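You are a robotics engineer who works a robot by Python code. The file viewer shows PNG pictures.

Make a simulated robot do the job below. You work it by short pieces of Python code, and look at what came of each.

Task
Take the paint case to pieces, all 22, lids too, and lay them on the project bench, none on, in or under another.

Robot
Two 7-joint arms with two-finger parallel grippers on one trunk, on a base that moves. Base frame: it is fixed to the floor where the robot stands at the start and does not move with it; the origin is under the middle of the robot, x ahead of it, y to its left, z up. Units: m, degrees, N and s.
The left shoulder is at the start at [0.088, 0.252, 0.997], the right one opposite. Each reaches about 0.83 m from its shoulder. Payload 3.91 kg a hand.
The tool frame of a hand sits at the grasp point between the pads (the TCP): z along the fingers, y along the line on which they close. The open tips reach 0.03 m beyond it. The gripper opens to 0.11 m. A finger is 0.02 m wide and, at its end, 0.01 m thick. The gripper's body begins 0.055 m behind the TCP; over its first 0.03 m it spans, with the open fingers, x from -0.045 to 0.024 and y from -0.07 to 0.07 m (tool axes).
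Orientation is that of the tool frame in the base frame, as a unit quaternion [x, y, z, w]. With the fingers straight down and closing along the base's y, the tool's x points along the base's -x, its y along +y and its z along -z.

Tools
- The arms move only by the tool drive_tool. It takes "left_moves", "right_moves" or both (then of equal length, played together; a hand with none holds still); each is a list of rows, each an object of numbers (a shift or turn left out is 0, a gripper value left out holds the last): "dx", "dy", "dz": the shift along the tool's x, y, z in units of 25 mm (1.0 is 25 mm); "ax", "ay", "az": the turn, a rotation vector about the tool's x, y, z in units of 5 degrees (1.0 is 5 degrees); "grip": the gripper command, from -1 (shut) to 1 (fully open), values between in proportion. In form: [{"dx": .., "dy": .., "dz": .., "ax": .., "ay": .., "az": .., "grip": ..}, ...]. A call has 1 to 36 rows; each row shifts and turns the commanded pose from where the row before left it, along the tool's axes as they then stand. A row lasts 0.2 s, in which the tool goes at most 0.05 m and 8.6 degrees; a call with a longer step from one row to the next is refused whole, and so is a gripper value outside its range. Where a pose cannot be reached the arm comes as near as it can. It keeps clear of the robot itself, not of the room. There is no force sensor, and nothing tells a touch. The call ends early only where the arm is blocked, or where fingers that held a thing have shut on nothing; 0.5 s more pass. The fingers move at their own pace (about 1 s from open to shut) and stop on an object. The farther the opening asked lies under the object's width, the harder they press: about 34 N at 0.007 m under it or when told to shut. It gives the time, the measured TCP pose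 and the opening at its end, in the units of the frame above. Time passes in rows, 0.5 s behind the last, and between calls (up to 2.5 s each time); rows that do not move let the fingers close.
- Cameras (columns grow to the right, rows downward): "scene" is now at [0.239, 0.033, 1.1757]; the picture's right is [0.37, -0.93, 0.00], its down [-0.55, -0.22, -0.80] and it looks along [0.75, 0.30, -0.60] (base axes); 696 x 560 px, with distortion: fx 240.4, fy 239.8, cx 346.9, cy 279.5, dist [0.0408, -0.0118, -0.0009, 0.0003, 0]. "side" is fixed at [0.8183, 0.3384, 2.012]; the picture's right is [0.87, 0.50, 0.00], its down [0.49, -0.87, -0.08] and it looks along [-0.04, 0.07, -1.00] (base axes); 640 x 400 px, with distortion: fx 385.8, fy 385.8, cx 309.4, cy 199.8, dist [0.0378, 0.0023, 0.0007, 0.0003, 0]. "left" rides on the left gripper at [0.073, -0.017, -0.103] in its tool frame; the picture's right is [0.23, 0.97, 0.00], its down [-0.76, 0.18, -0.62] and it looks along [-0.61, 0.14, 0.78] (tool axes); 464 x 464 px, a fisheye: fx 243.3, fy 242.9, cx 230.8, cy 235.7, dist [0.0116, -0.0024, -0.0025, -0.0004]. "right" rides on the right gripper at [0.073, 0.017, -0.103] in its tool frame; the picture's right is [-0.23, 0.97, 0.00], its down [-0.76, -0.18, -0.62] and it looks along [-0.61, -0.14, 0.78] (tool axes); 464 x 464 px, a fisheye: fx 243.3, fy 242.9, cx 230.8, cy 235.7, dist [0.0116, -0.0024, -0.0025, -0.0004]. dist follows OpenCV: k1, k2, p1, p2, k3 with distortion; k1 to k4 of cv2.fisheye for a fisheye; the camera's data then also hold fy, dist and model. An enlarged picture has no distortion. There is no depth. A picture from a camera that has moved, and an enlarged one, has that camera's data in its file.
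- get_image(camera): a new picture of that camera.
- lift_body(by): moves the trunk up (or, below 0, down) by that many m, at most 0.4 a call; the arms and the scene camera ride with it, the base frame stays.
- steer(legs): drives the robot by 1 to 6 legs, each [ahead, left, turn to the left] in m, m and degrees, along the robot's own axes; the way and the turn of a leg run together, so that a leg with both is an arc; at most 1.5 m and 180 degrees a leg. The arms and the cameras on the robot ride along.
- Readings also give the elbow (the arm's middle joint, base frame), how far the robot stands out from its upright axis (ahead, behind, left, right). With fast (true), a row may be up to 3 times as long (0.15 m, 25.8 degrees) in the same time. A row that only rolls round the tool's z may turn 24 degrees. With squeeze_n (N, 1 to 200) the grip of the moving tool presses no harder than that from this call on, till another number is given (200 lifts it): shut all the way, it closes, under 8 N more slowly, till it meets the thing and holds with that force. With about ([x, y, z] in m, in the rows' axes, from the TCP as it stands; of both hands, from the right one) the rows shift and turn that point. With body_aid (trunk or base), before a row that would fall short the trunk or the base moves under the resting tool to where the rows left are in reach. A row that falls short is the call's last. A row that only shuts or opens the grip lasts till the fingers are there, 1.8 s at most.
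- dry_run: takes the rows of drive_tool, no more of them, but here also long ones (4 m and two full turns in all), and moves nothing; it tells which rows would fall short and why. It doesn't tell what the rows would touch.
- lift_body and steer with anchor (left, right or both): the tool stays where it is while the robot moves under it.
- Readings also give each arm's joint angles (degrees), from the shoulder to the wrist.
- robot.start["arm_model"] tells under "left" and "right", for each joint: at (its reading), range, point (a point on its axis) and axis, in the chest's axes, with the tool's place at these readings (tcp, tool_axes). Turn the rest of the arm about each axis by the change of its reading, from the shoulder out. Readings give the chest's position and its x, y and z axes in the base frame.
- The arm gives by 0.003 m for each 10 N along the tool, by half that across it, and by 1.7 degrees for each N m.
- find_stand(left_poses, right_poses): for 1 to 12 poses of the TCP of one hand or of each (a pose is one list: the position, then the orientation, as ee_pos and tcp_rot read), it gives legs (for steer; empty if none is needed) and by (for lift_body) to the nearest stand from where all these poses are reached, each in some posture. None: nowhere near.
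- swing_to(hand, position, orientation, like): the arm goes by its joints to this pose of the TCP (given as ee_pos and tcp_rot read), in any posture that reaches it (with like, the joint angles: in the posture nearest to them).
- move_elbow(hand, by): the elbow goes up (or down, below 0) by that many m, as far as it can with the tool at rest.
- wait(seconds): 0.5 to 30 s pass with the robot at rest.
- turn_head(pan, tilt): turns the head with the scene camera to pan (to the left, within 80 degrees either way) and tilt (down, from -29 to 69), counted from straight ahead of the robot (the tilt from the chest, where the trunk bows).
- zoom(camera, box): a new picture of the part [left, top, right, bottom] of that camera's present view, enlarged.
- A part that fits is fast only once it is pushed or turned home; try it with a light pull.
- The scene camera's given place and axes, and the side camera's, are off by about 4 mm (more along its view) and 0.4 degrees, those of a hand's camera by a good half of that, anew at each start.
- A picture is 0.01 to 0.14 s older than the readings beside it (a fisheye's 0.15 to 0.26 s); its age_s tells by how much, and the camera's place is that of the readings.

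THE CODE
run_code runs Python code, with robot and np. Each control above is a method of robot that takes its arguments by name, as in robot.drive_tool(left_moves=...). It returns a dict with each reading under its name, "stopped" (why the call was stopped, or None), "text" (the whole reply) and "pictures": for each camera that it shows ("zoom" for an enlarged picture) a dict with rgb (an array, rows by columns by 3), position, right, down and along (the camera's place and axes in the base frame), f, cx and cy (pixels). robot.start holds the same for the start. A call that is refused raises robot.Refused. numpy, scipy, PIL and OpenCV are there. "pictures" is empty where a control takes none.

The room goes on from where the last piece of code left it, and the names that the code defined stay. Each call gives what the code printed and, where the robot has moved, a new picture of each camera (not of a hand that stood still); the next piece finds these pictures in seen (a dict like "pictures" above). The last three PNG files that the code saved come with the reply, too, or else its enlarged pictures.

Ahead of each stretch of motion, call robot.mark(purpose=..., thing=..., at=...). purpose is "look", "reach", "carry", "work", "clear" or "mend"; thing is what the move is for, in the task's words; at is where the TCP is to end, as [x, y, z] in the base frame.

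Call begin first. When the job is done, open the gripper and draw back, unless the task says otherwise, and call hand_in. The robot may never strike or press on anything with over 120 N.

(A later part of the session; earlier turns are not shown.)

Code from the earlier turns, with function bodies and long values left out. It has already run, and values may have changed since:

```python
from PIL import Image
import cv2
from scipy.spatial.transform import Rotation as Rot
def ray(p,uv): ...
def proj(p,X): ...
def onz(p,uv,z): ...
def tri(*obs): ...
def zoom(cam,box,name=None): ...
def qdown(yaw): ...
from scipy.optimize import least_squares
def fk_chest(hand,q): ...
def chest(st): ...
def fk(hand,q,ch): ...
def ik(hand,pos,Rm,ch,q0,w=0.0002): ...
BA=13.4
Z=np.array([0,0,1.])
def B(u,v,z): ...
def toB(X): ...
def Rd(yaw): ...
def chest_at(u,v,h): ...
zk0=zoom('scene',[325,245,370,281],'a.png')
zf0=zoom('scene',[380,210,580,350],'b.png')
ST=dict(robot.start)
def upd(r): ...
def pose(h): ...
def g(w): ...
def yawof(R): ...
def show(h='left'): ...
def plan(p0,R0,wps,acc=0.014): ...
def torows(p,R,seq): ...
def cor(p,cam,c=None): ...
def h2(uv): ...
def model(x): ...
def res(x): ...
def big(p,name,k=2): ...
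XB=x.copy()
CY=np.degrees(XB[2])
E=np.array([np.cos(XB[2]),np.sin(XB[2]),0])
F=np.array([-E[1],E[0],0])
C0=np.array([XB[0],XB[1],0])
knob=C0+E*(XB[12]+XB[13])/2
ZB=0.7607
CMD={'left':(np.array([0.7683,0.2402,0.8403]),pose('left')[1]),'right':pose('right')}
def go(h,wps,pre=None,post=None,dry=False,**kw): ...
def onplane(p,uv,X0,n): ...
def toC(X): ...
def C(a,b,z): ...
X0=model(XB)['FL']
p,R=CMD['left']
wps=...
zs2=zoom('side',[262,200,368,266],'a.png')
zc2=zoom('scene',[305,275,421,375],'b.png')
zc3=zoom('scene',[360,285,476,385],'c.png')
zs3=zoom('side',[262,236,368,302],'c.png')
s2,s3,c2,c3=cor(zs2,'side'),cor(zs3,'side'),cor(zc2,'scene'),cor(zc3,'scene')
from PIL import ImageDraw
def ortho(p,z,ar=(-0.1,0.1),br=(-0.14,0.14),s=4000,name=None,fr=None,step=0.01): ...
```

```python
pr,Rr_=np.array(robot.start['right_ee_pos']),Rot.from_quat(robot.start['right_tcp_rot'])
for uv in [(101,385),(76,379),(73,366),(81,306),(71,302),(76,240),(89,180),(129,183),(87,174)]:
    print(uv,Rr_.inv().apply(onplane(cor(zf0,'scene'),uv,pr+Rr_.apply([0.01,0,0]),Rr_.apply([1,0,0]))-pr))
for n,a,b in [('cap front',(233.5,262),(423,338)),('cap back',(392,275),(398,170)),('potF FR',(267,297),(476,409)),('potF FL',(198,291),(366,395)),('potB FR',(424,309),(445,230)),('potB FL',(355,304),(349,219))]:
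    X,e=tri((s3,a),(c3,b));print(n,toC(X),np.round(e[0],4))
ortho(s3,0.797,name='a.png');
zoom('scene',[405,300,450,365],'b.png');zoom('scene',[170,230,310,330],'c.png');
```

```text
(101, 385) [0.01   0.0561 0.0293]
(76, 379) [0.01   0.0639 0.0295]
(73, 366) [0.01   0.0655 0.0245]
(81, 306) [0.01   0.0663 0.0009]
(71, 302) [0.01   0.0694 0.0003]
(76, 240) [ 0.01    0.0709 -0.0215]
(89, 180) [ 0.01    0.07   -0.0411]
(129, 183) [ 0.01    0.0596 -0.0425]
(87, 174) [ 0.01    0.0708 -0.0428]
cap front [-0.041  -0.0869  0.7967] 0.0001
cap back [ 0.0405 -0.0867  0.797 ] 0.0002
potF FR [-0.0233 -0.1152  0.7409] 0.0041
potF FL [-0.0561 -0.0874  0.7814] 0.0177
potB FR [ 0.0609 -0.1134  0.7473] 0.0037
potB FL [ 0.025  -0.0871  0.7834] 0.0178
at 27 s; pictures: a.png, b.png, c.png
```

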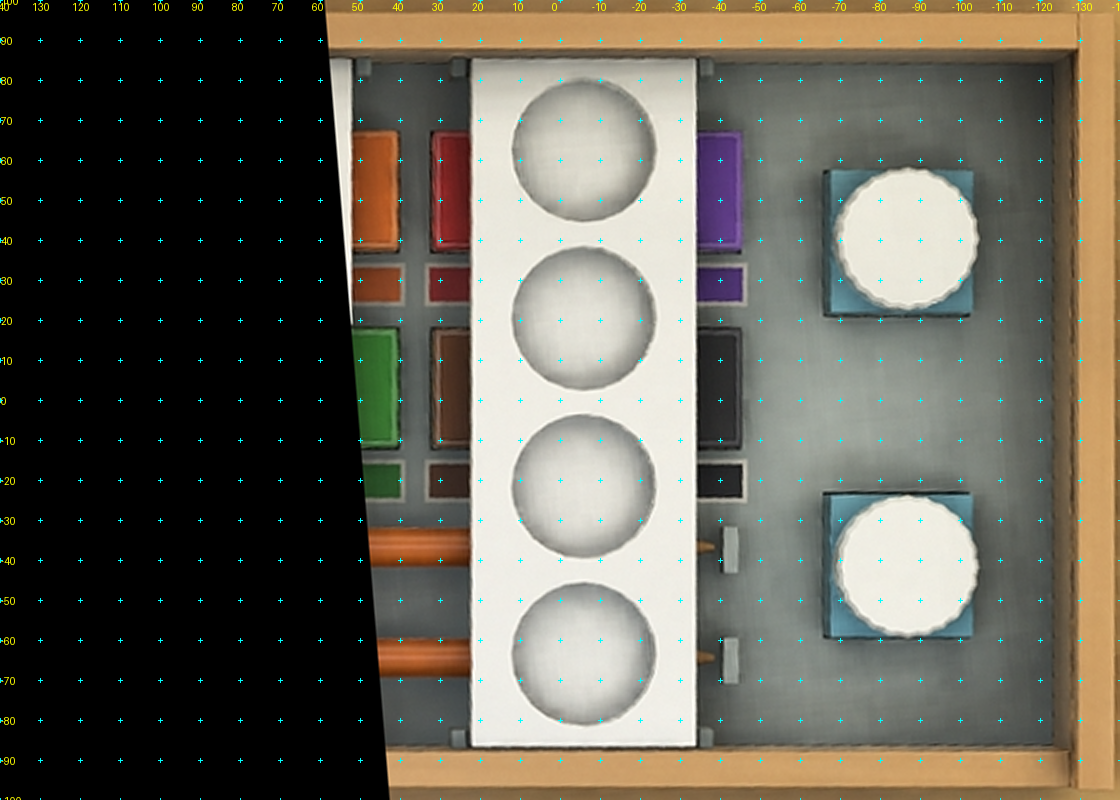

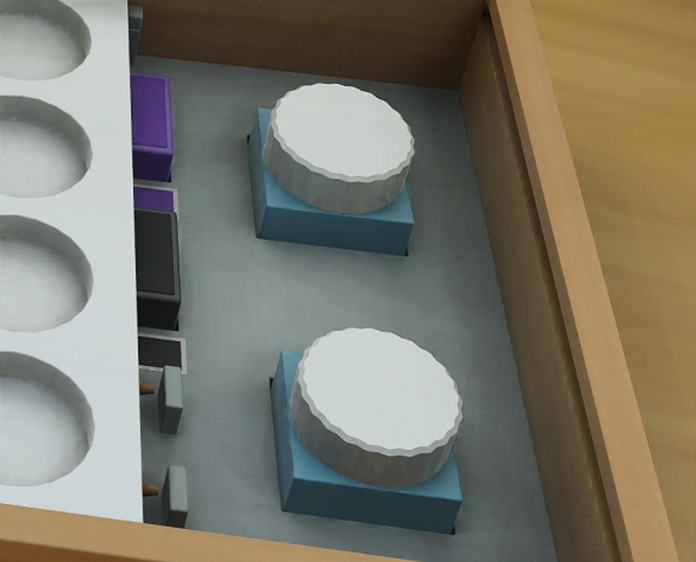

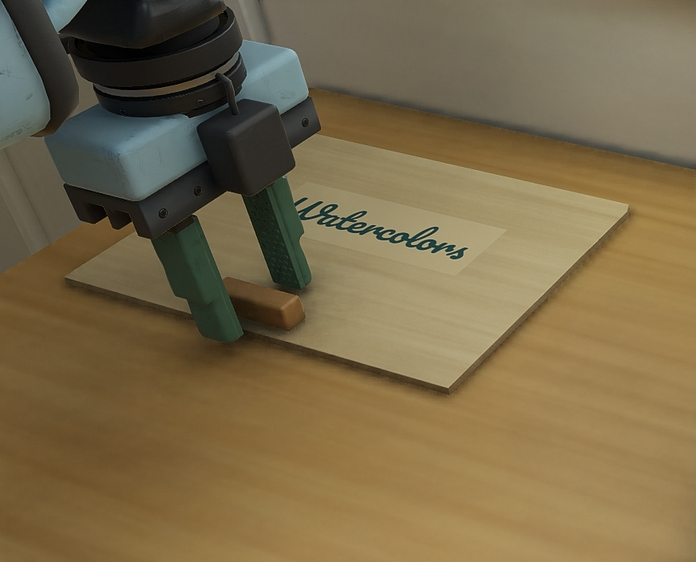

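```python
HIST={'left':[(knob-0.198*E+0.8395*Z,Rd(CY-90),np.array([0.6148,0.1702,0.8384]),Rot.from_euler('z',-0.42,degrees=True)*Rd(CY-90)),(*CMD['left'],*pose('left'))],'right':[]}
def refit(h):
    H=HIST[h][-25:];c=CMD[h][0]
    def f(x):
        T=Rot.from_rotvec(x[3:])
        return np.concatenate([np.r_[(T.apply(p-c)+c+x[:3]-pm)/0.0006,(T*R*Rm.inv()).as_rotvec()/np.radians(0.15)] for p,R,pm,Rm in H])
    x=least_squares(f,np.zeros(6),x_scale=0.001,loss='soft_l1').x;T=Rot.from_rotvec(x[3:])
    HIST[h]=[(T.apply(p-c)+c+x[:3],T*R,pm,Rm) for p,R,pm,Rm in H];CMD[h]=(c+x[:3],T*CMD[h][1]);return x
print(refit('left'))
_go=go
def go(h,wps,pre=None,post=None,dry=False,free=True,**kw):
    try: r=_go(h,wps,pre,post,dry,**kw)
    except RuntimeError:
        HIST[h]=[];raise
    if not dry and wps and free: HIST[h].append((*CMD[h],*pose(h)));refit(h)
    return r
def mark(pu,th,at): robot.mark(purpose=pu,thing=th,at=[round(float(v),4) for v in at])
def cur(h='left'): return CMD[h][0].copy()
tg=C(0,0.080,0.8185)
mark('reach','left palette of the paint case',tg)
go('left',[dict(p=cur()+0.03*Z,v=0.03),dict(p=cur()+0.09*Z,r=0.055),dict(p=tg+0.07*Z,R=Rd(CY),w=0.065,r=0.035),dict(p=tg+0.032*Z,v=0.02)])
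def fingers(p,cam,z,gap=None,h='left',k=1,im=None):
    pp,R=pose(h);gap=gap or ST[h+'_finger_gap'];q=cor(p,cam)
    im=im or Image.fromarray(p['rgb']).resize((p['rgb'].shape[1]*k,p['rgb'].shape[0]*k),Image.LANCZOS);d=ImageDraw.Draw(im)
    for s in(1,-1):
        X=np.array([pp+R.apply([a,s*(gap/2+b),0]) for a,b in[(-.01,0),(.01,0),(.01,.0105),(-.01,.0105),(-.01,0)]]);X[:,2]=z
        d.line([tuple((u+0.5)*k-0.5) for u in proj(q,X)],fill=(255,0,255))
    return im
zl=zoom('left',[120,70,350,300]);fingers(zl,'left',0.799,k=2).save('a.png')
ortho(cor(zl,'left'),0.799,br=(0,0.14),name='b.png');zoom('scene',[305,265,421,375],'c.png');
```

```text
[ 0.0022  0.0002  0.0009  0.0024 -0.0014 -0.0054]
t 31.4 left [0.8351 0.3609 0.8495] err mm [-2. -0. -1.] rot err [-0.09 -0.14  0.05] gap 0.0655 [124  31 -80  87  88 -99  68] rows 20
at 31 s; pictures: scene, left, side, a.png, b.png, c.png
```

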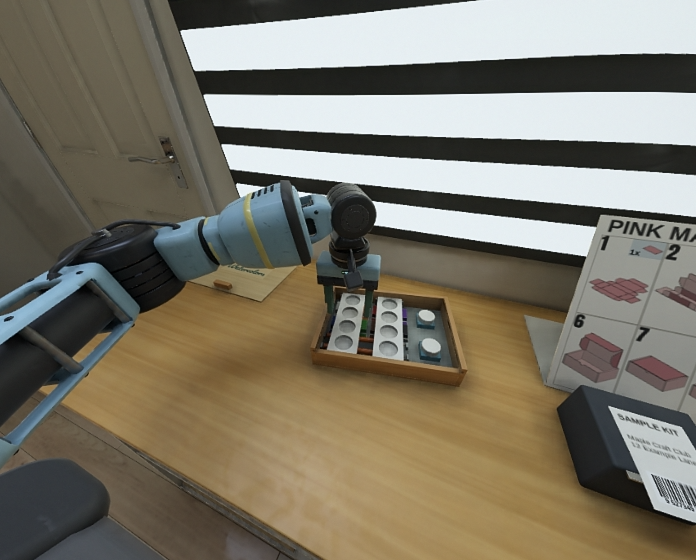

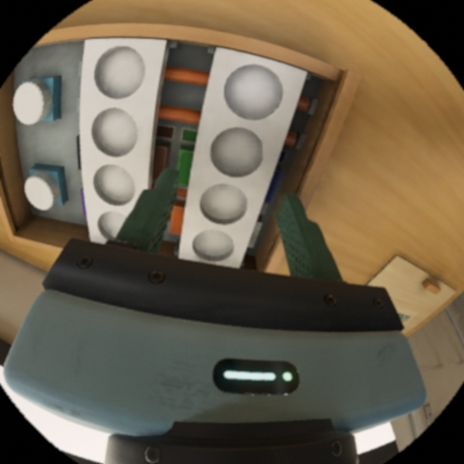

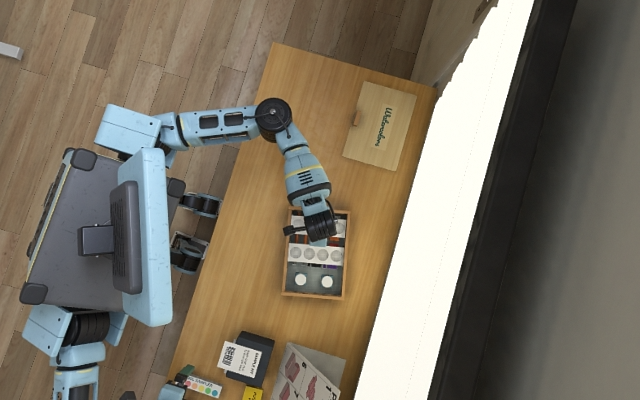

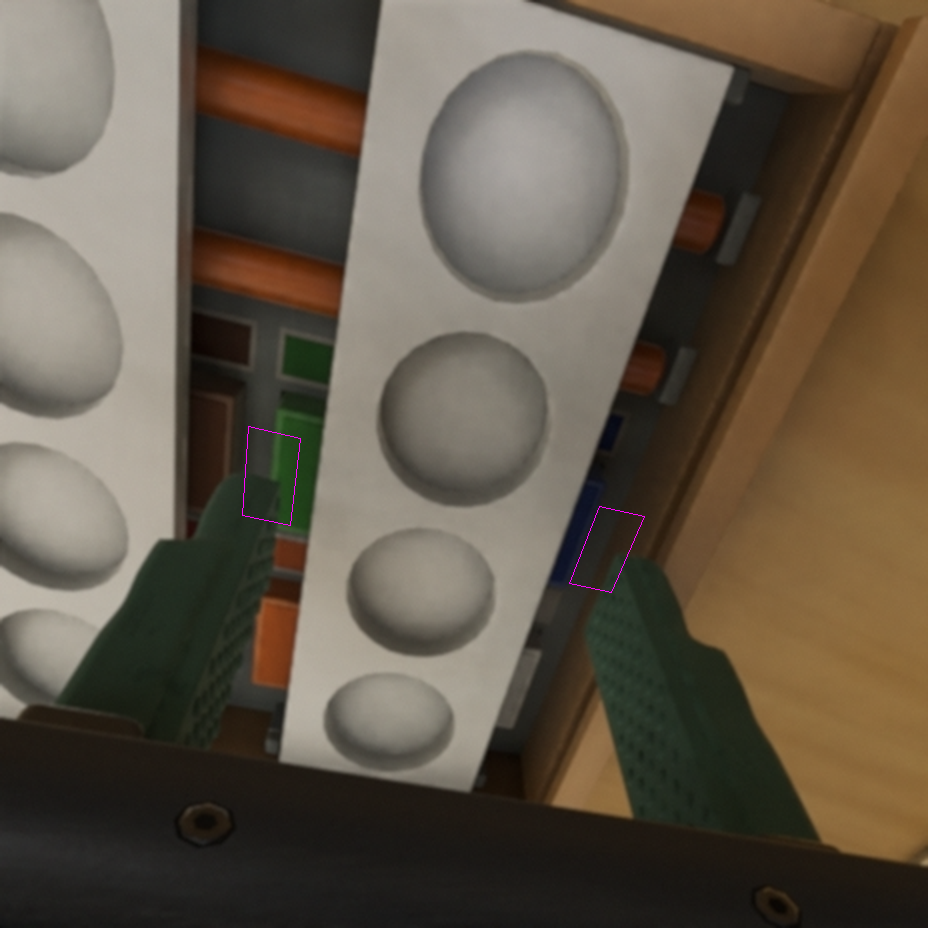

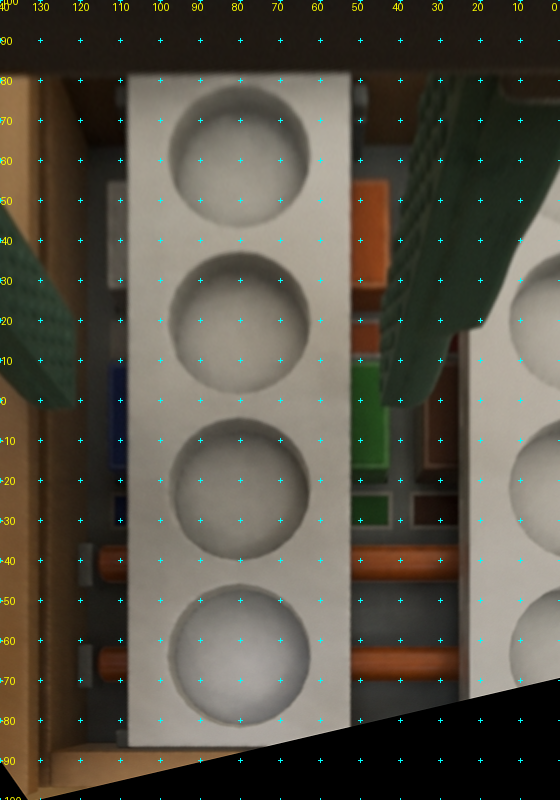

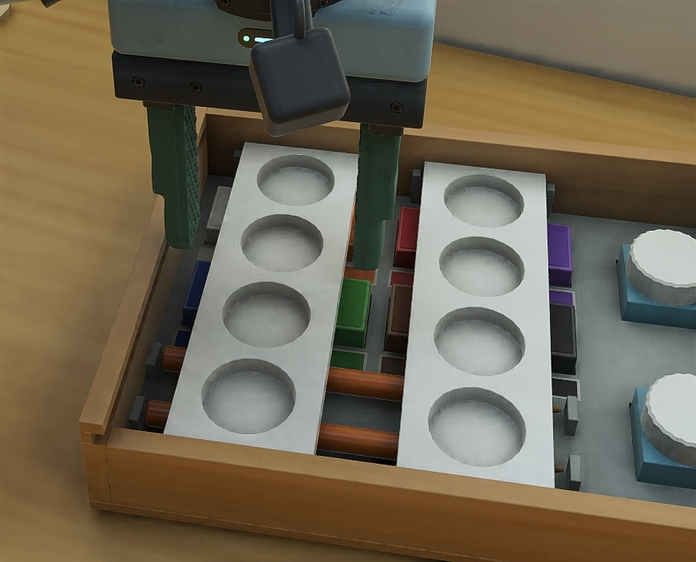

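```python
HIST['left']=[HIST['left'][0],HIST['left'][2]];print(refit('left'))
go('left',[dict(p=tg+0.022*Z,R=Rd(CY),v=0.012),dict(p=tg,v=0.012)])
print(toC(pose('left')[0]))
go('left',None,pre=[{'grip':-1}],squeeze_n=18)
pl=B(0.78,0.61,0.8185-(0.787-ZB))
mark('carry','left palette of the paint case',pl)
go('left',[dict(p=tg+0.045*Z,v=0.012)])
zc4=zoom('scene',[305,265,421,375],'c.png');print(toC(pose('left')[0]))
```

```text
[-0.0008 -0.0002 -0.0005 -0.0015  0.0002  0.0012]
t 32.5 left [0.8383 0.3618 0.818 ] err mm [ 1.2  0.9 -0.5] rot err [-0.09 -0.14  0.05] gap 0.0655 [121  31 -80  87  85 -96  68] rows 4
[0.0015 0.0803 0.818 ]
t 33.5 left [0.8383 0.3618 0.818 ] err mm [ 0.6  0.6 -0.4] rot err [-0.05 -0.09  0.04] gap 0.0554 [121  31 -80  87  85 -96  68] rows 1
t 34.9 left [0.837  0.3587 0.8632] err mm [-0.1 -2.2 -0.3] rot err [-0.05 -0.09  0.04] gap 0.0553 [ 126   31  -80   86   89 -100   68] rows 5
[-0.001   0.078   0.8632]
at 35 s; pictures: scene, left, side, c.png
```

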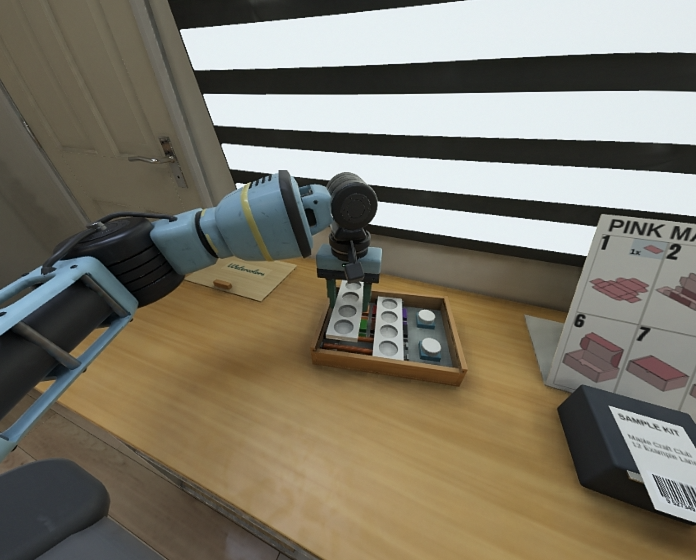

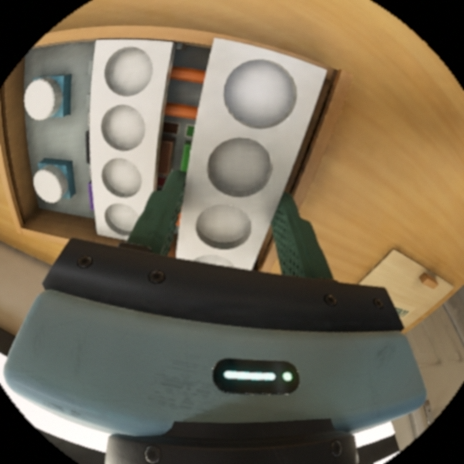

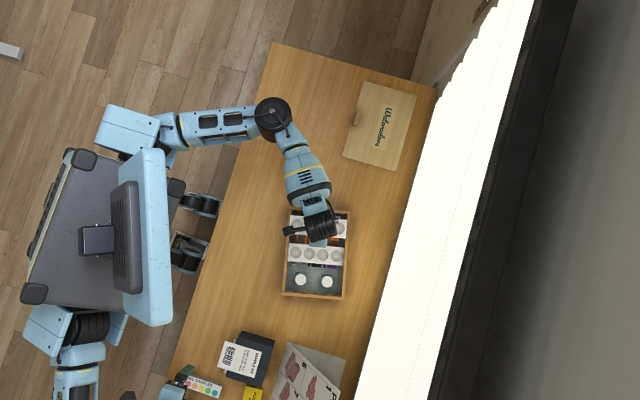

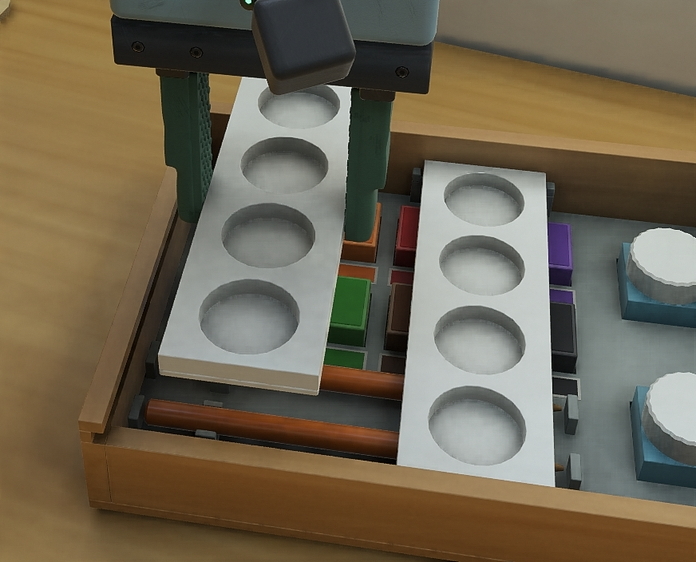

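```python
t=[toC(onplane(cor(zc4,'scene'),uv,C(-0.0865,0,0),E)) for uv in [(158,356),(160,376),(319,374),(318,394)]];print(t)
th=(t[0][2]-t[1][2]+t[2][2]-t[3][2])/2;print('thickness',th);assert 0.010<th<0.014
zpl=0.8185-(0.799-th-ZB)
def refit(h):
    H=HIST[h][-30:];c=CMD[h][0]
    def f(x):
        T=Rot.from_rotvec(x[3:])
        return np.concatenate([np.r_[(T.apply(p-c)+c+x[:3]-pm)/0.0012,(T*R*Rm.inv()).as_rotvec()/np.radians(0.15)] for p,R,pm,Rm in H])
    x=least_squares(f,np.zeros(6),x_scale=0.001,loss='soft_l1').x;T=Rot.from_rotvec(x[3:])
    HIST[h]=[(T.apply(p-c)+c+x[:3],T*R,pm,Rm) for p,R,pm,Rm in H];CMD[h]=(c+x[:3],T*CMD[h][1]);return x
def atz(p,z): return np.array([p[0],p[1],z])
pl=B(0.78,0.61,zpl)
mark('carry','left palette of the paint case',pl)
go('left',[dict(p=atz(pl,0.85),R=Rd(BA),r=0.04),dict(p=pl+0.01*Z,v=0.02),dict(p=pl,v=0.007)])
mark('clear','left palette of the paint case',pl+0.05*Z)
go('left',None,pre=[{'grip':g(0.072)}])
zoom('scene',[90,270,206,370],'a.png')
tg=C(0,-0.006,0.8185)
mark('reach','right palette of the paint case',tg)
go('left',[dict(p=atz(cur(),0.875),r=0.05),dict(p=atz(tg,0.88),R=Rd(CY),r=0.03),dict(p=tg+0.02*Z,v=0.02),dict(p=tg,v=0.01)])
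zoom('scene',[325,265,441,375],'c.png');print(toC(pose('left')[0]))
```

```text
[array([-0.0865,  0.1074,  0.8417]), array([-0.0865,  0.1072,  0.8312]), array([-0.0865,  0.0512,  0.8432]), array([-0.0865,  0.0513,  0.8328])]
thickness 0.010432560530030055
t 38.8 left [0.6193 0.7732 0.7922] err mm [ 1.9 -1.   1.6] rot err [ 0.13 -0.1   0.27] gap 0.0553 [112  84 -77  83  88 -89   0] rows 17
t 39.7 left [0.6194 0.7732 0.7922] err mm [ 1.7 -0.7  1. ] rot err [ 0.07 -0.07  0.27] gap 0.0725 [112  84 -77  83  88 -89   0] rows 1
t 44.3 left [0.8738 0.2823 0.8185] err mm [ 0.5 -0.6  0. ] rot err [-0.14  0.09 -0.2 ] gap 0.0725 [122  17 -82  75  85 -96  69] rows 21
[ 0.0002 -0.0068  0.8185]
at 44 s; pictures: scene, left, side, a.png, c.png
```

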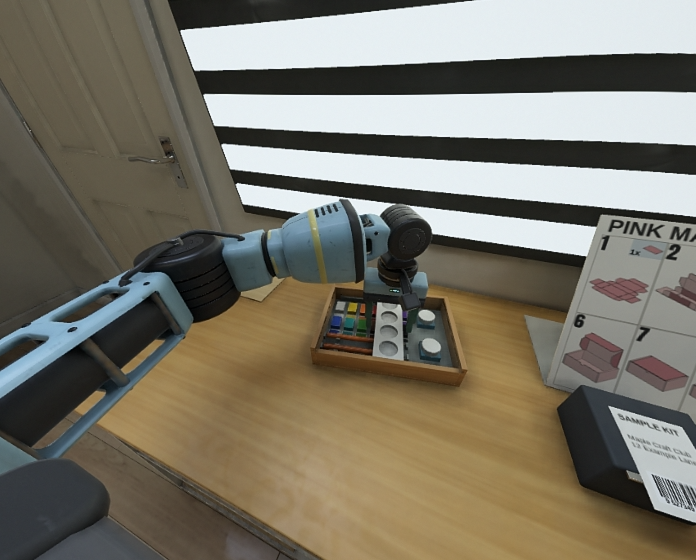

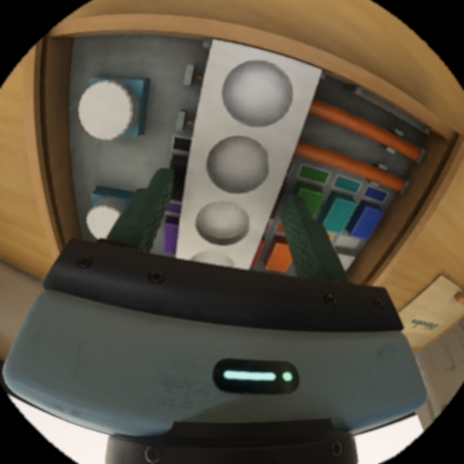

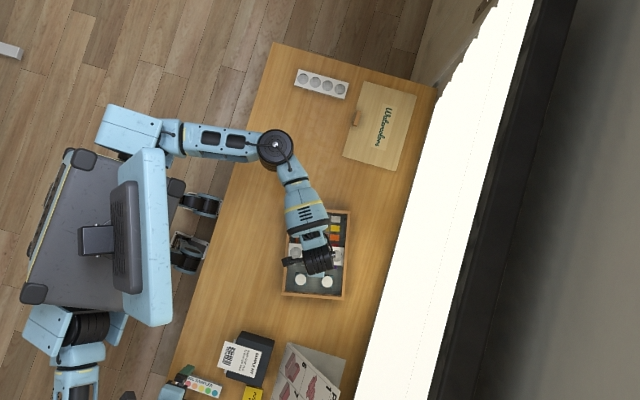

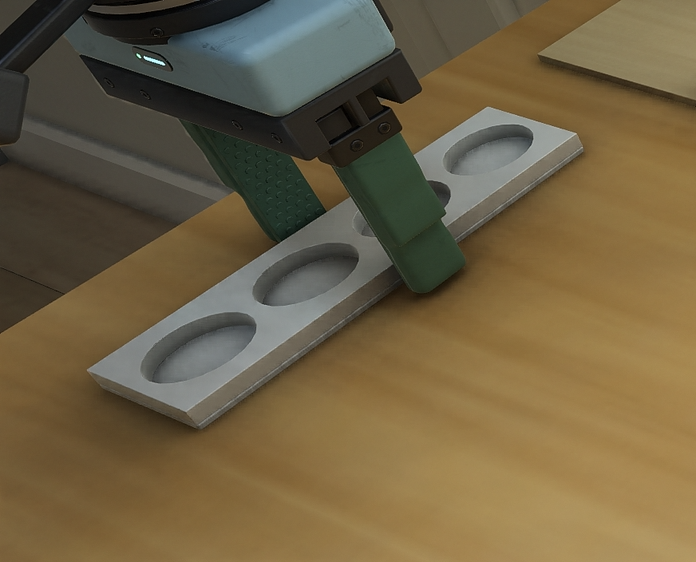

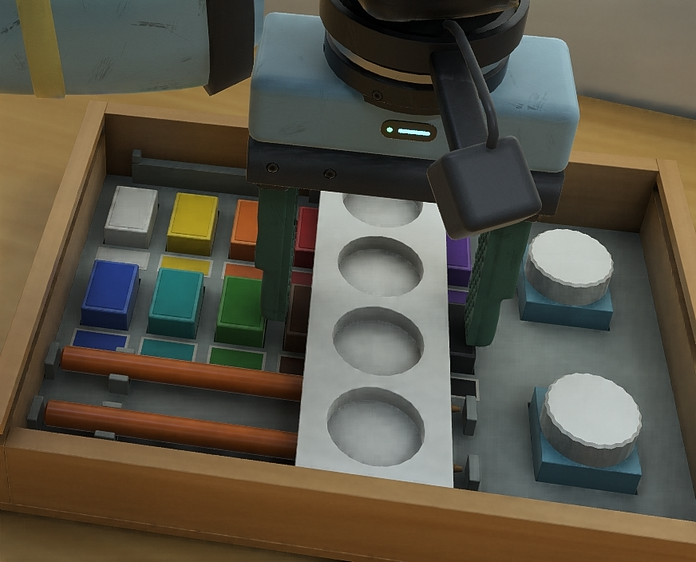

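```python
go('left',None,pre=[{'grip':-1}],squeeze_n=18)
assert 0.052<ST['left_finger_gap']<0.058
pl=B(0.78,0.51,0.7920)
mark('carry','right palette of the paint case',pl)
go('left',[dict(p=tg+0.02*Z,v=0.012),dict(p=tg+0.065*Z,r=0.035,v=0.03),dict(p=atz(pl,0.86),R=Rd(BA),r=0.045),dict(p=pl+0.008*Z,v=0.02),dict(p=pl,v=0.007)],free=False)
mark('clear','right palette of the paint case',pl+0.05*Z)
go('left',None,pre=[{'grip':g(0.072)}])
zoom('scene',[100,270,240,390],'c.png')
zs4=zoom('side',[262,202,368,268]);ortho(cor(zs4,'side'),0.785,br=(-0.07,0.14),name='a.png');zc4=zoom('scene',[305,280,421,374],'b.png')
```

```text
t 45.4 left [0.8738 0.2824 0.8184] err mm [ 0.4 -0.3 -0.1] rot err [-0.09 -0.04  0.2 ] gap 0.0555 [122  17 -82  75  85 -96  70] rows 1
t 49.5 left [0.6393 0.675  0.7912] err mm [-1.3 -1.9 -0.8] rot err [0.1  0.13 0.04] gap 0.0555 [111  83 -76 100  88 -89  19] rows 19
t 50.1 left [0.6393 0.6751 0.7912] err mm [-1.3 -1.8 -0.8] rot err [0.1  0.13 0.04] gap 0.0725 [111  83 -76 100  88 -89  19] rows 1
at 50 s; pictures: scene, left, side, c.png, a.png, b.png
```

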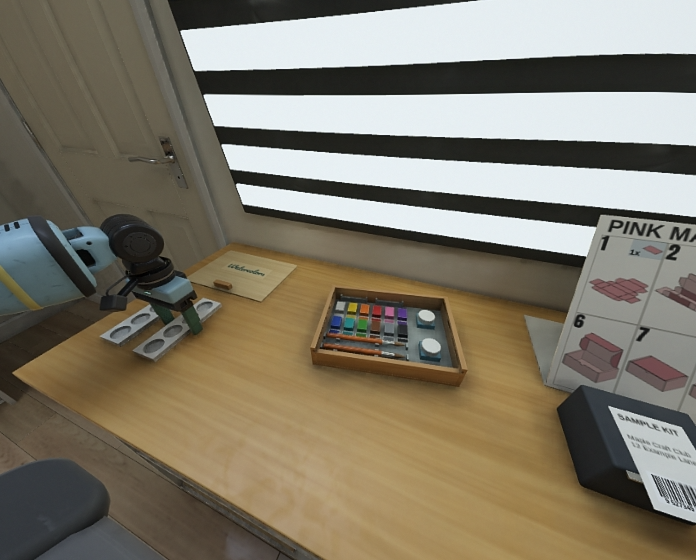

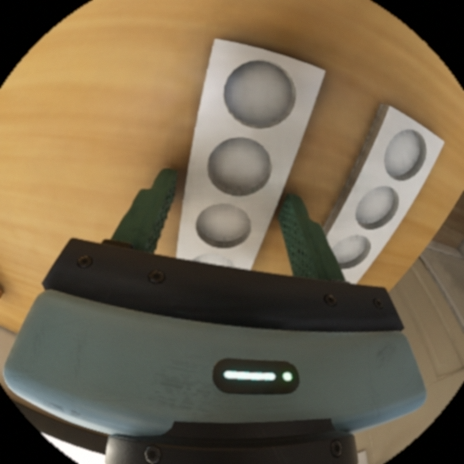

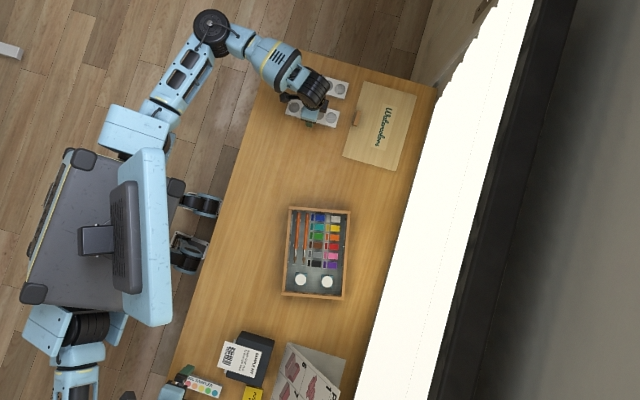

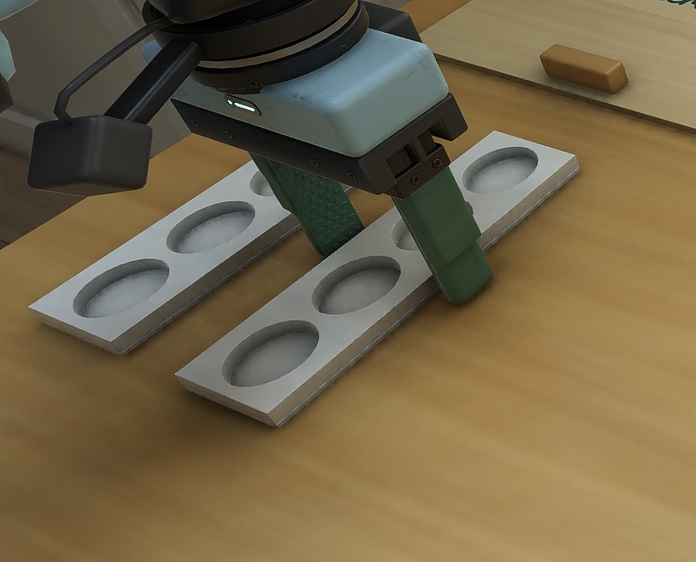

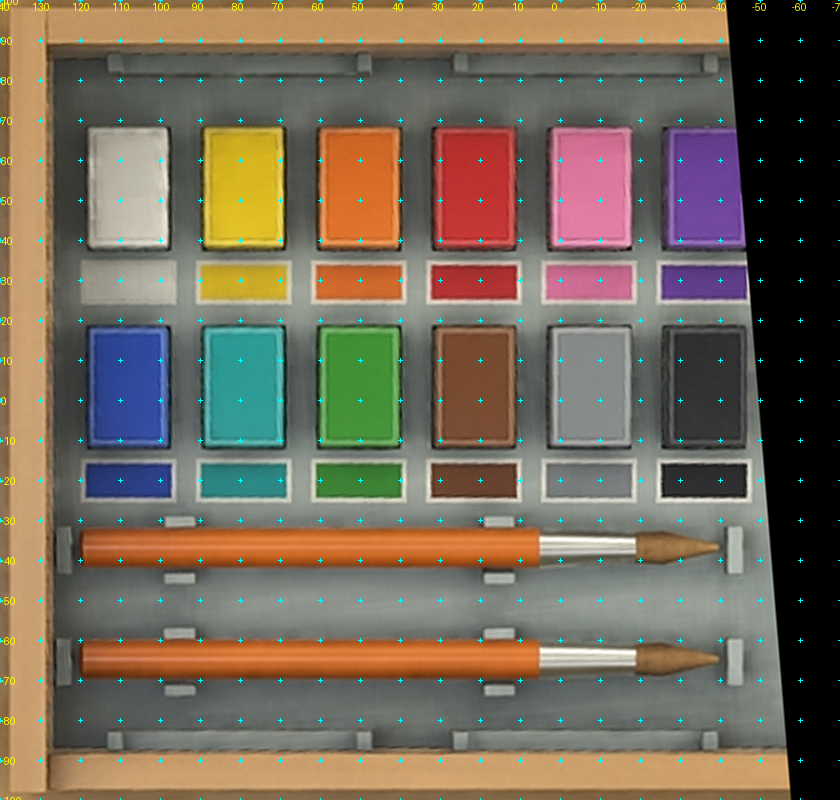

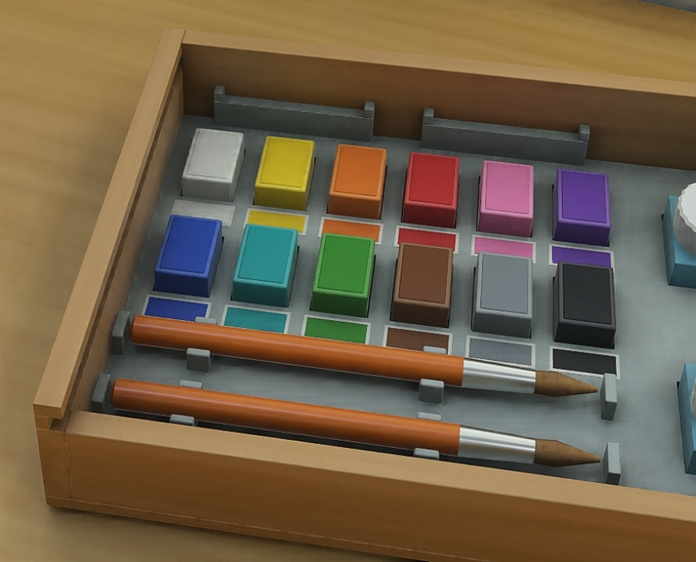

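```python
c4=cor(zc4,'scene')
def ha(p,uv,a): return toC(onplane(p,uv,C(a,0,0),E))
print('ledge top front',ha(c4,(300,104),0.0818),'ledge foot',ha(c4,(300,133),0.0818),'lug',ha(c4,(370,105),0.0818))
print('green top front',ha(c4,(340,287),-0.0113),'foot',ha(c4,(340,314),-0.012),'back',ha(c4,(346,235),0.0185))
print('orange top back',ha(c4,(361,146),0.0685),'front',ha(c4,(356,188),0.0385))
print('tips',ha(c4,(598,390),-0.0367),ha(c4,(601,460),-0.0645),'ferrule',ha(c4,(464,373),-0.0367),ha(c4,(461,439),-0.0645))
print('post',ha(c4,(432,385),-0.0455),ha(c4,(432,402),-0.0455))
zoom('scene',[312,320,372,368],'a.png');zoom('side',[326,208,352,272],'b.png')
ortho(c4,0.785,br=(-0.07,0.14),name='c.png');
```

```text
ledge top front [0.0818 0.0772 0.7913] ledge foot [0.0818 0.0768 0.7756] lug [0.0818 0.0488 0.7947]
green top front [-0.0113  0.0501  0.7883] foot [-0.012   0.0495  0.7751] back [0.0185 0.0511 0.7842]
orange top back [0.0685 0.0505 0.7841] front [0.0385 0.0497 0.7896]
tips [-0.0367 -0.0401  0.7817] [-0.0645 -0.0402  0.7815] ferrule [-0.0367  0.0046  0.7815] [-0.0645  0.0044  0.7825]
post [-0.0455  0.0151  0.7839] [-0.0455  0.0144  0.7752]
at 50 s; pictures: a.png, b.png, c.png
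```

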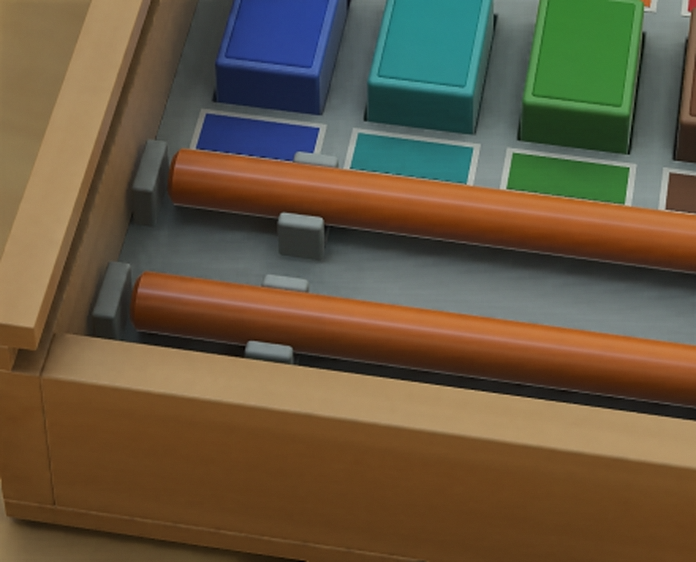

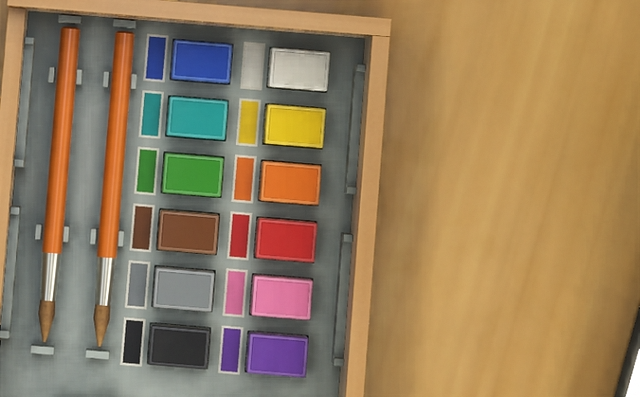

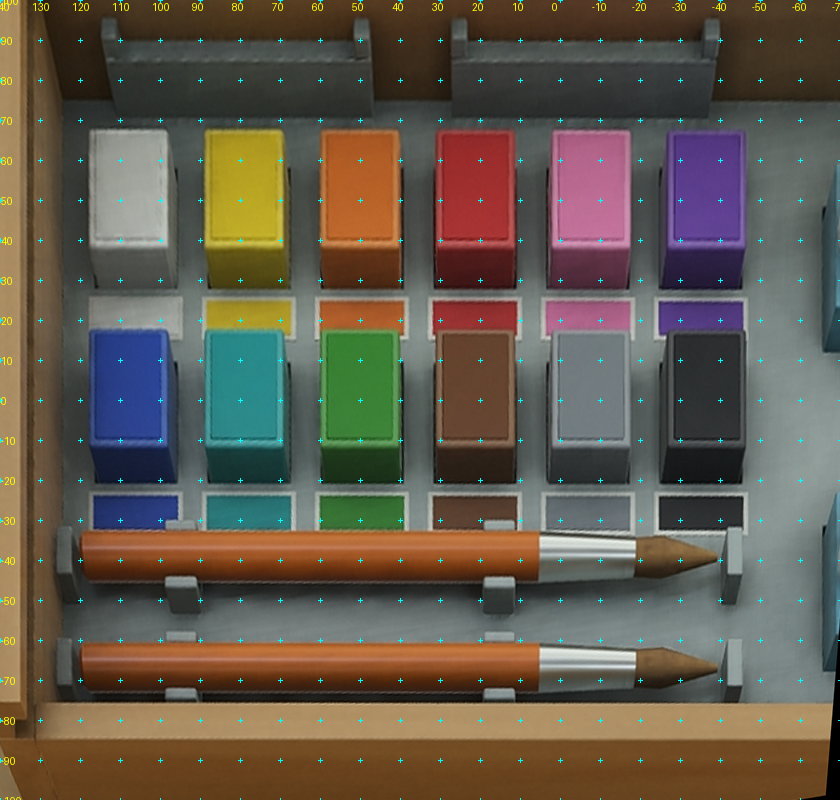

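```python
RC=Rd(CY-90)
tg=C(-0.0367,0.052,0.8075)
mark('reach','inner brush of the paint case',tg)
go('left',[dict(p=cur()+0.025*Z,v=0.03),dict(p=atz(cur(),0.875),r=0.045),dict(p=atz(tg,0.88),R=RC,r=0.03,w=0.018),dict(p=tg+0.02*Z,v=0.02)])
def check(z,ar,br,name='a.png',s=8000):
    zl=zoom('left',[160,100,310,250]);arr=ortho(cor(zl,'left'),z,ar,br,s=s,name=name,step=0.005)
    im=Image.open(name);d=ImageDraw.Draw(im);pp,R=pose('left');gap=ST['left_finger_gap']
    for sg in(1,-1):
        X=[toC(pp+R.apply([a,sg*(gap/2+b),0.03])) for a,b in[(-.01,0),(.01,0),(.01,.0105),(-.01,.0105),(-.01,0)]]
        d.line([((br[1]-x[1])*s,(ar[1]-x[0])*s) for x in X],fill=(255,0,255))
    im.save(name);print('tcp in case frame',toC(pp),'cmd',toC(cur()));return zl
zl=check(0.7815,(-0.09,0.0),(0.005,0.10));fingers(zl,'left',pose('left')[0][2]-0.03,k=2).save('b.png')
```

```text
t 54.2 left [0.8173 0.3194 0.8276] err mm [ 1.7 -0.7  0.1] rot err [ 0.35 -0.09  0.41] gap 0.0178 [121  29 -80  92  86 -98 -14] rows 18
tcp in case frame [-0.0354  0.0507  0.8276] cmd [-0.0365  0.0518  0.8275]
at 54 s; pictures: scene, left, side, a.png, b.png
```

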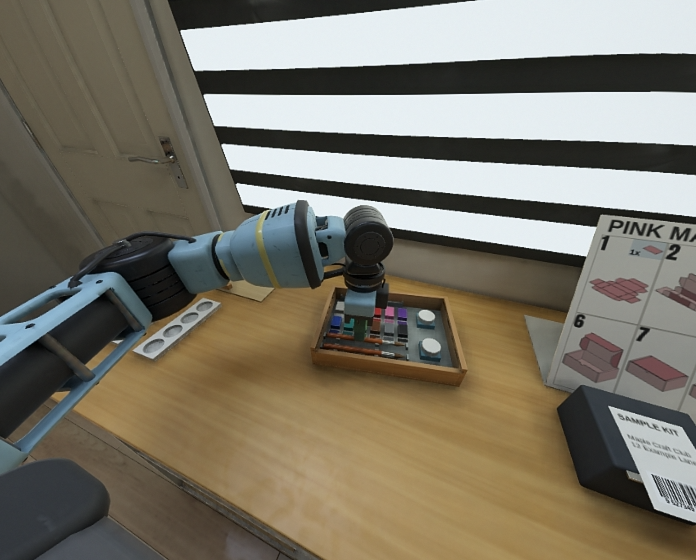

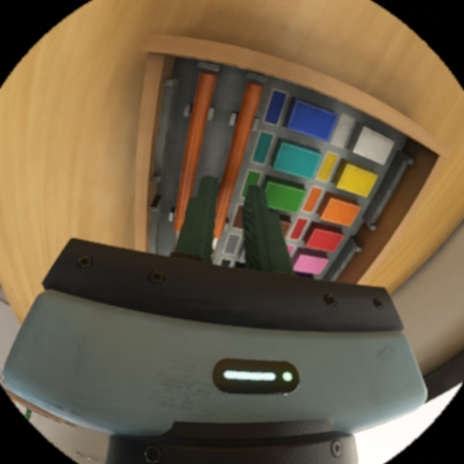

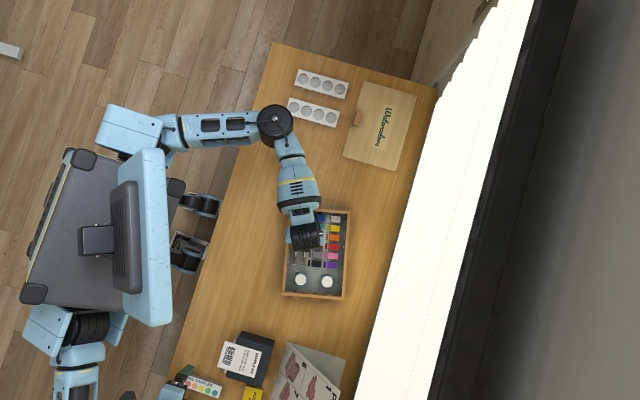

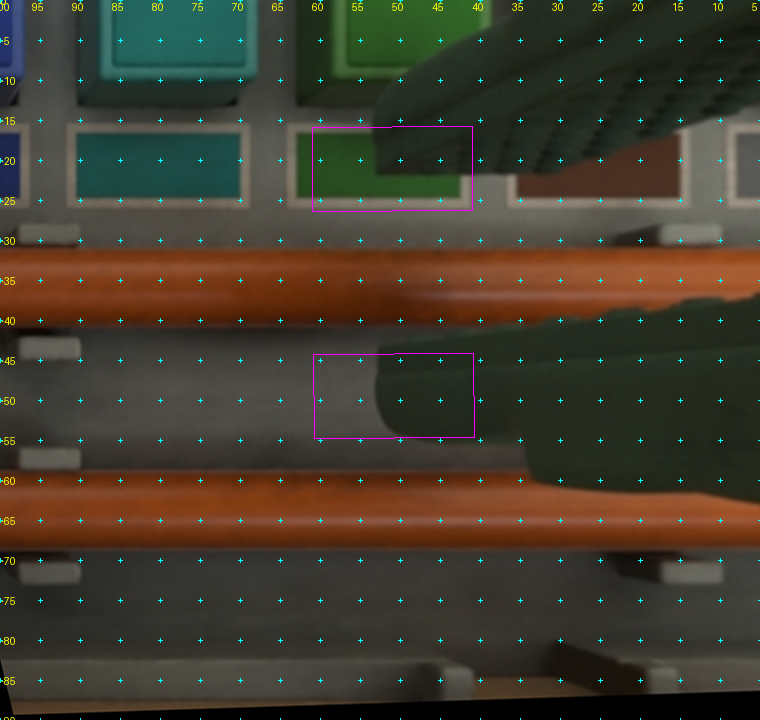

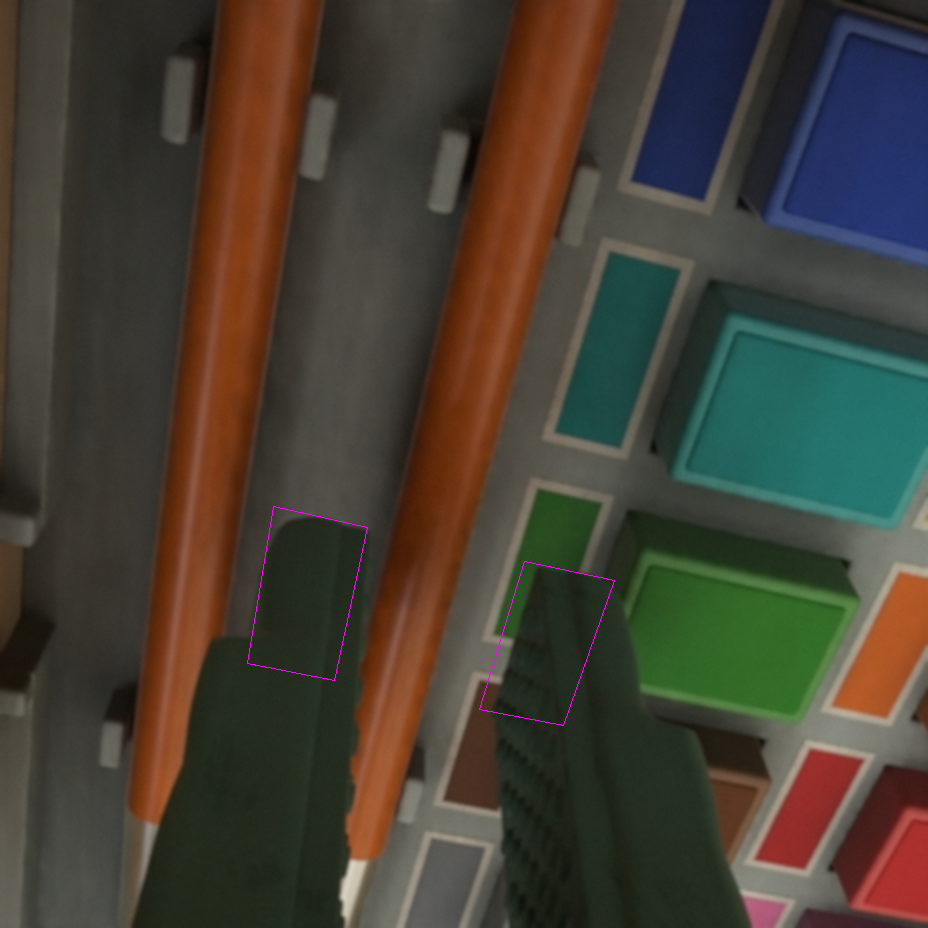

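```python
tg=C(-0.0373,0.052,0.8075)
go('left',[dict(p=tg,R=RC,v=0.01)])
go('left',None,pre=[{'grip':-1}],squeeze_n=15)
assert 0.006<ST['left_finger_gap']<0.012
pl=B(0.78,0.41,0.7920)
mark('carry','inner brush of the paint case',pl)
go('left',[dict(p=tg+0.015*Z,v=0.01),dict(p=tg+0.05*Z,v=0.025)])
zoom('scene',[305,280,421,374],'b.png');
```

```text
t 55.2 left [0.8155 0.3188 0.8072] err mm [ 0.5 -1.  -0.3] rot err [ 0.45 -0.15  0.41] gap 0.0178 [120  30 -82  93  85 -96 -14] rows 3
t 55.9 left [0.8156 0.3188 0.8072] err mm [ 0.5 -0.9 -0.2] rot err [ 0.29  0.09 -0.03] gap 0.0086 [120  30 -82  93  85 -96 -14] rows 1
t 57.2 left [0.8159 0.321  0.8589] err mm [0.9 1.2 1.4] rot err [ 0.29  0.09 -0.03] gap 0.0087 [ 124   29  -79   92   88 -101  -14] rows 5
at 57 s; pictures: scene, left, side, b.png
```

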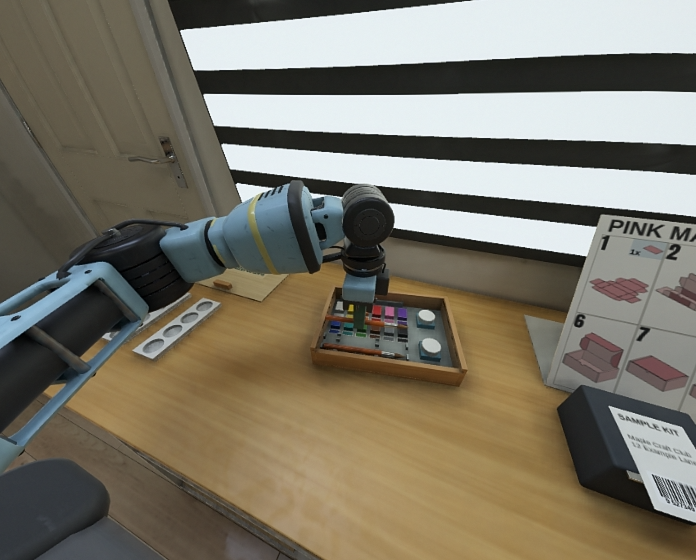

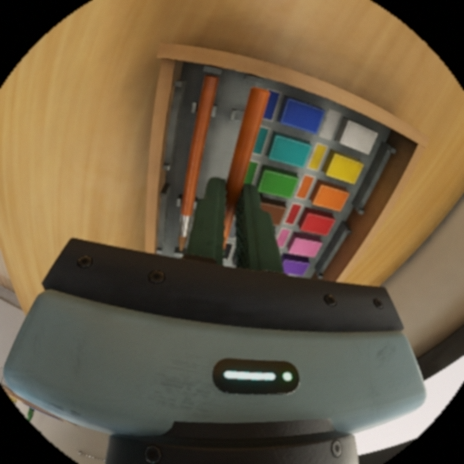

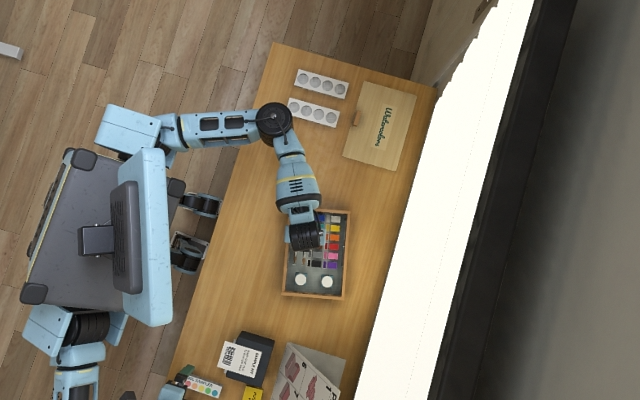

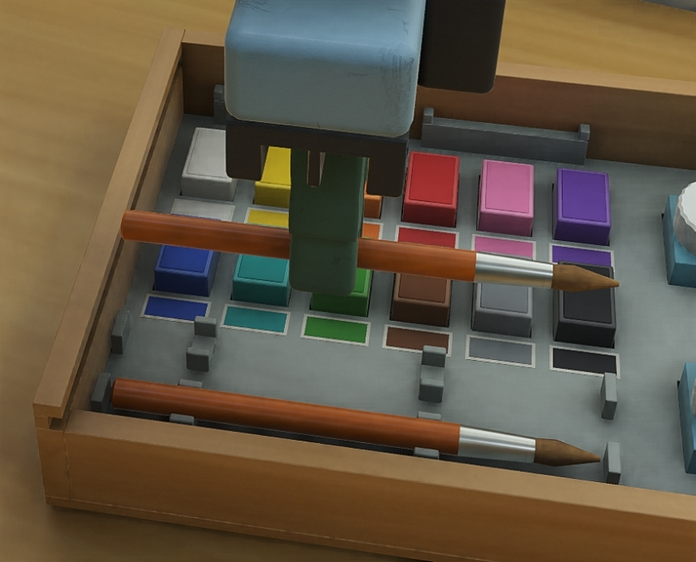

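```python
pl=B(0.78,0.42,0.7915)
mark('carry','inner brush of the paint case',pl)
go('left',[dict(p=atz(pl,0.855),R=Rd(BA),r=0.04),dict(p=pl+0.008*Z,v=0.02),dict(p=pl,v=0.006)],free=False)
mark('clear','inner brush of the paint case',pl+0.05*Z)
go('left',None,pre=[{'grip':g(0.016)}])
zoom('scene',[150,290,266,384],'c.png')
tg=C(-0.0640,0.052,0.8078)
mark('reach','front brush of the paint case',tg)
go('left',[dict(p=cur()+0.018*Z,v=0.015),dict(p=atz(cur(),0.875),r=0.04),dict(p=atz(tg,0.875),R=RC,r=0.025),dict(p=tg+0.03*Z,v=0.02)])
zl=check(0.785,(-0.10,-0.02),(0.005,0.10));zoom('scene',[90,270,290,410],'b.png');
```

```text
t 61.1 left [0.6605 0.5884 0.7925] err mm [-0.9 -0.9  1. ] rot err [-0.11 -0.01  0.15] gap 0.0087 [115  77 -80 111  88 -90  35] rows 17
t 61.6 left [0.6605 0.5885 0.7924] err mm [-0.9 -0.8  0.9] rot err [-0.11 -0.01  0.15] gap 0.0157 [115  77 -80 111  88 -90  35] rows 1
t 65.5 left [0.7922 0.3087 0.8396] err mm [1.4 0.1 1.8] rot err [-0.19  0.12  0.25] gap 0.0157 [122  30 -79  98  88 -99 -10] rows 17
tcp in case frame [-0.0627  0.0515  0.8396] cmd [-0.0638  0.052   0.838 ]
at 65 s; pictures: scene, left, side, c.png, a.png, b.png
```

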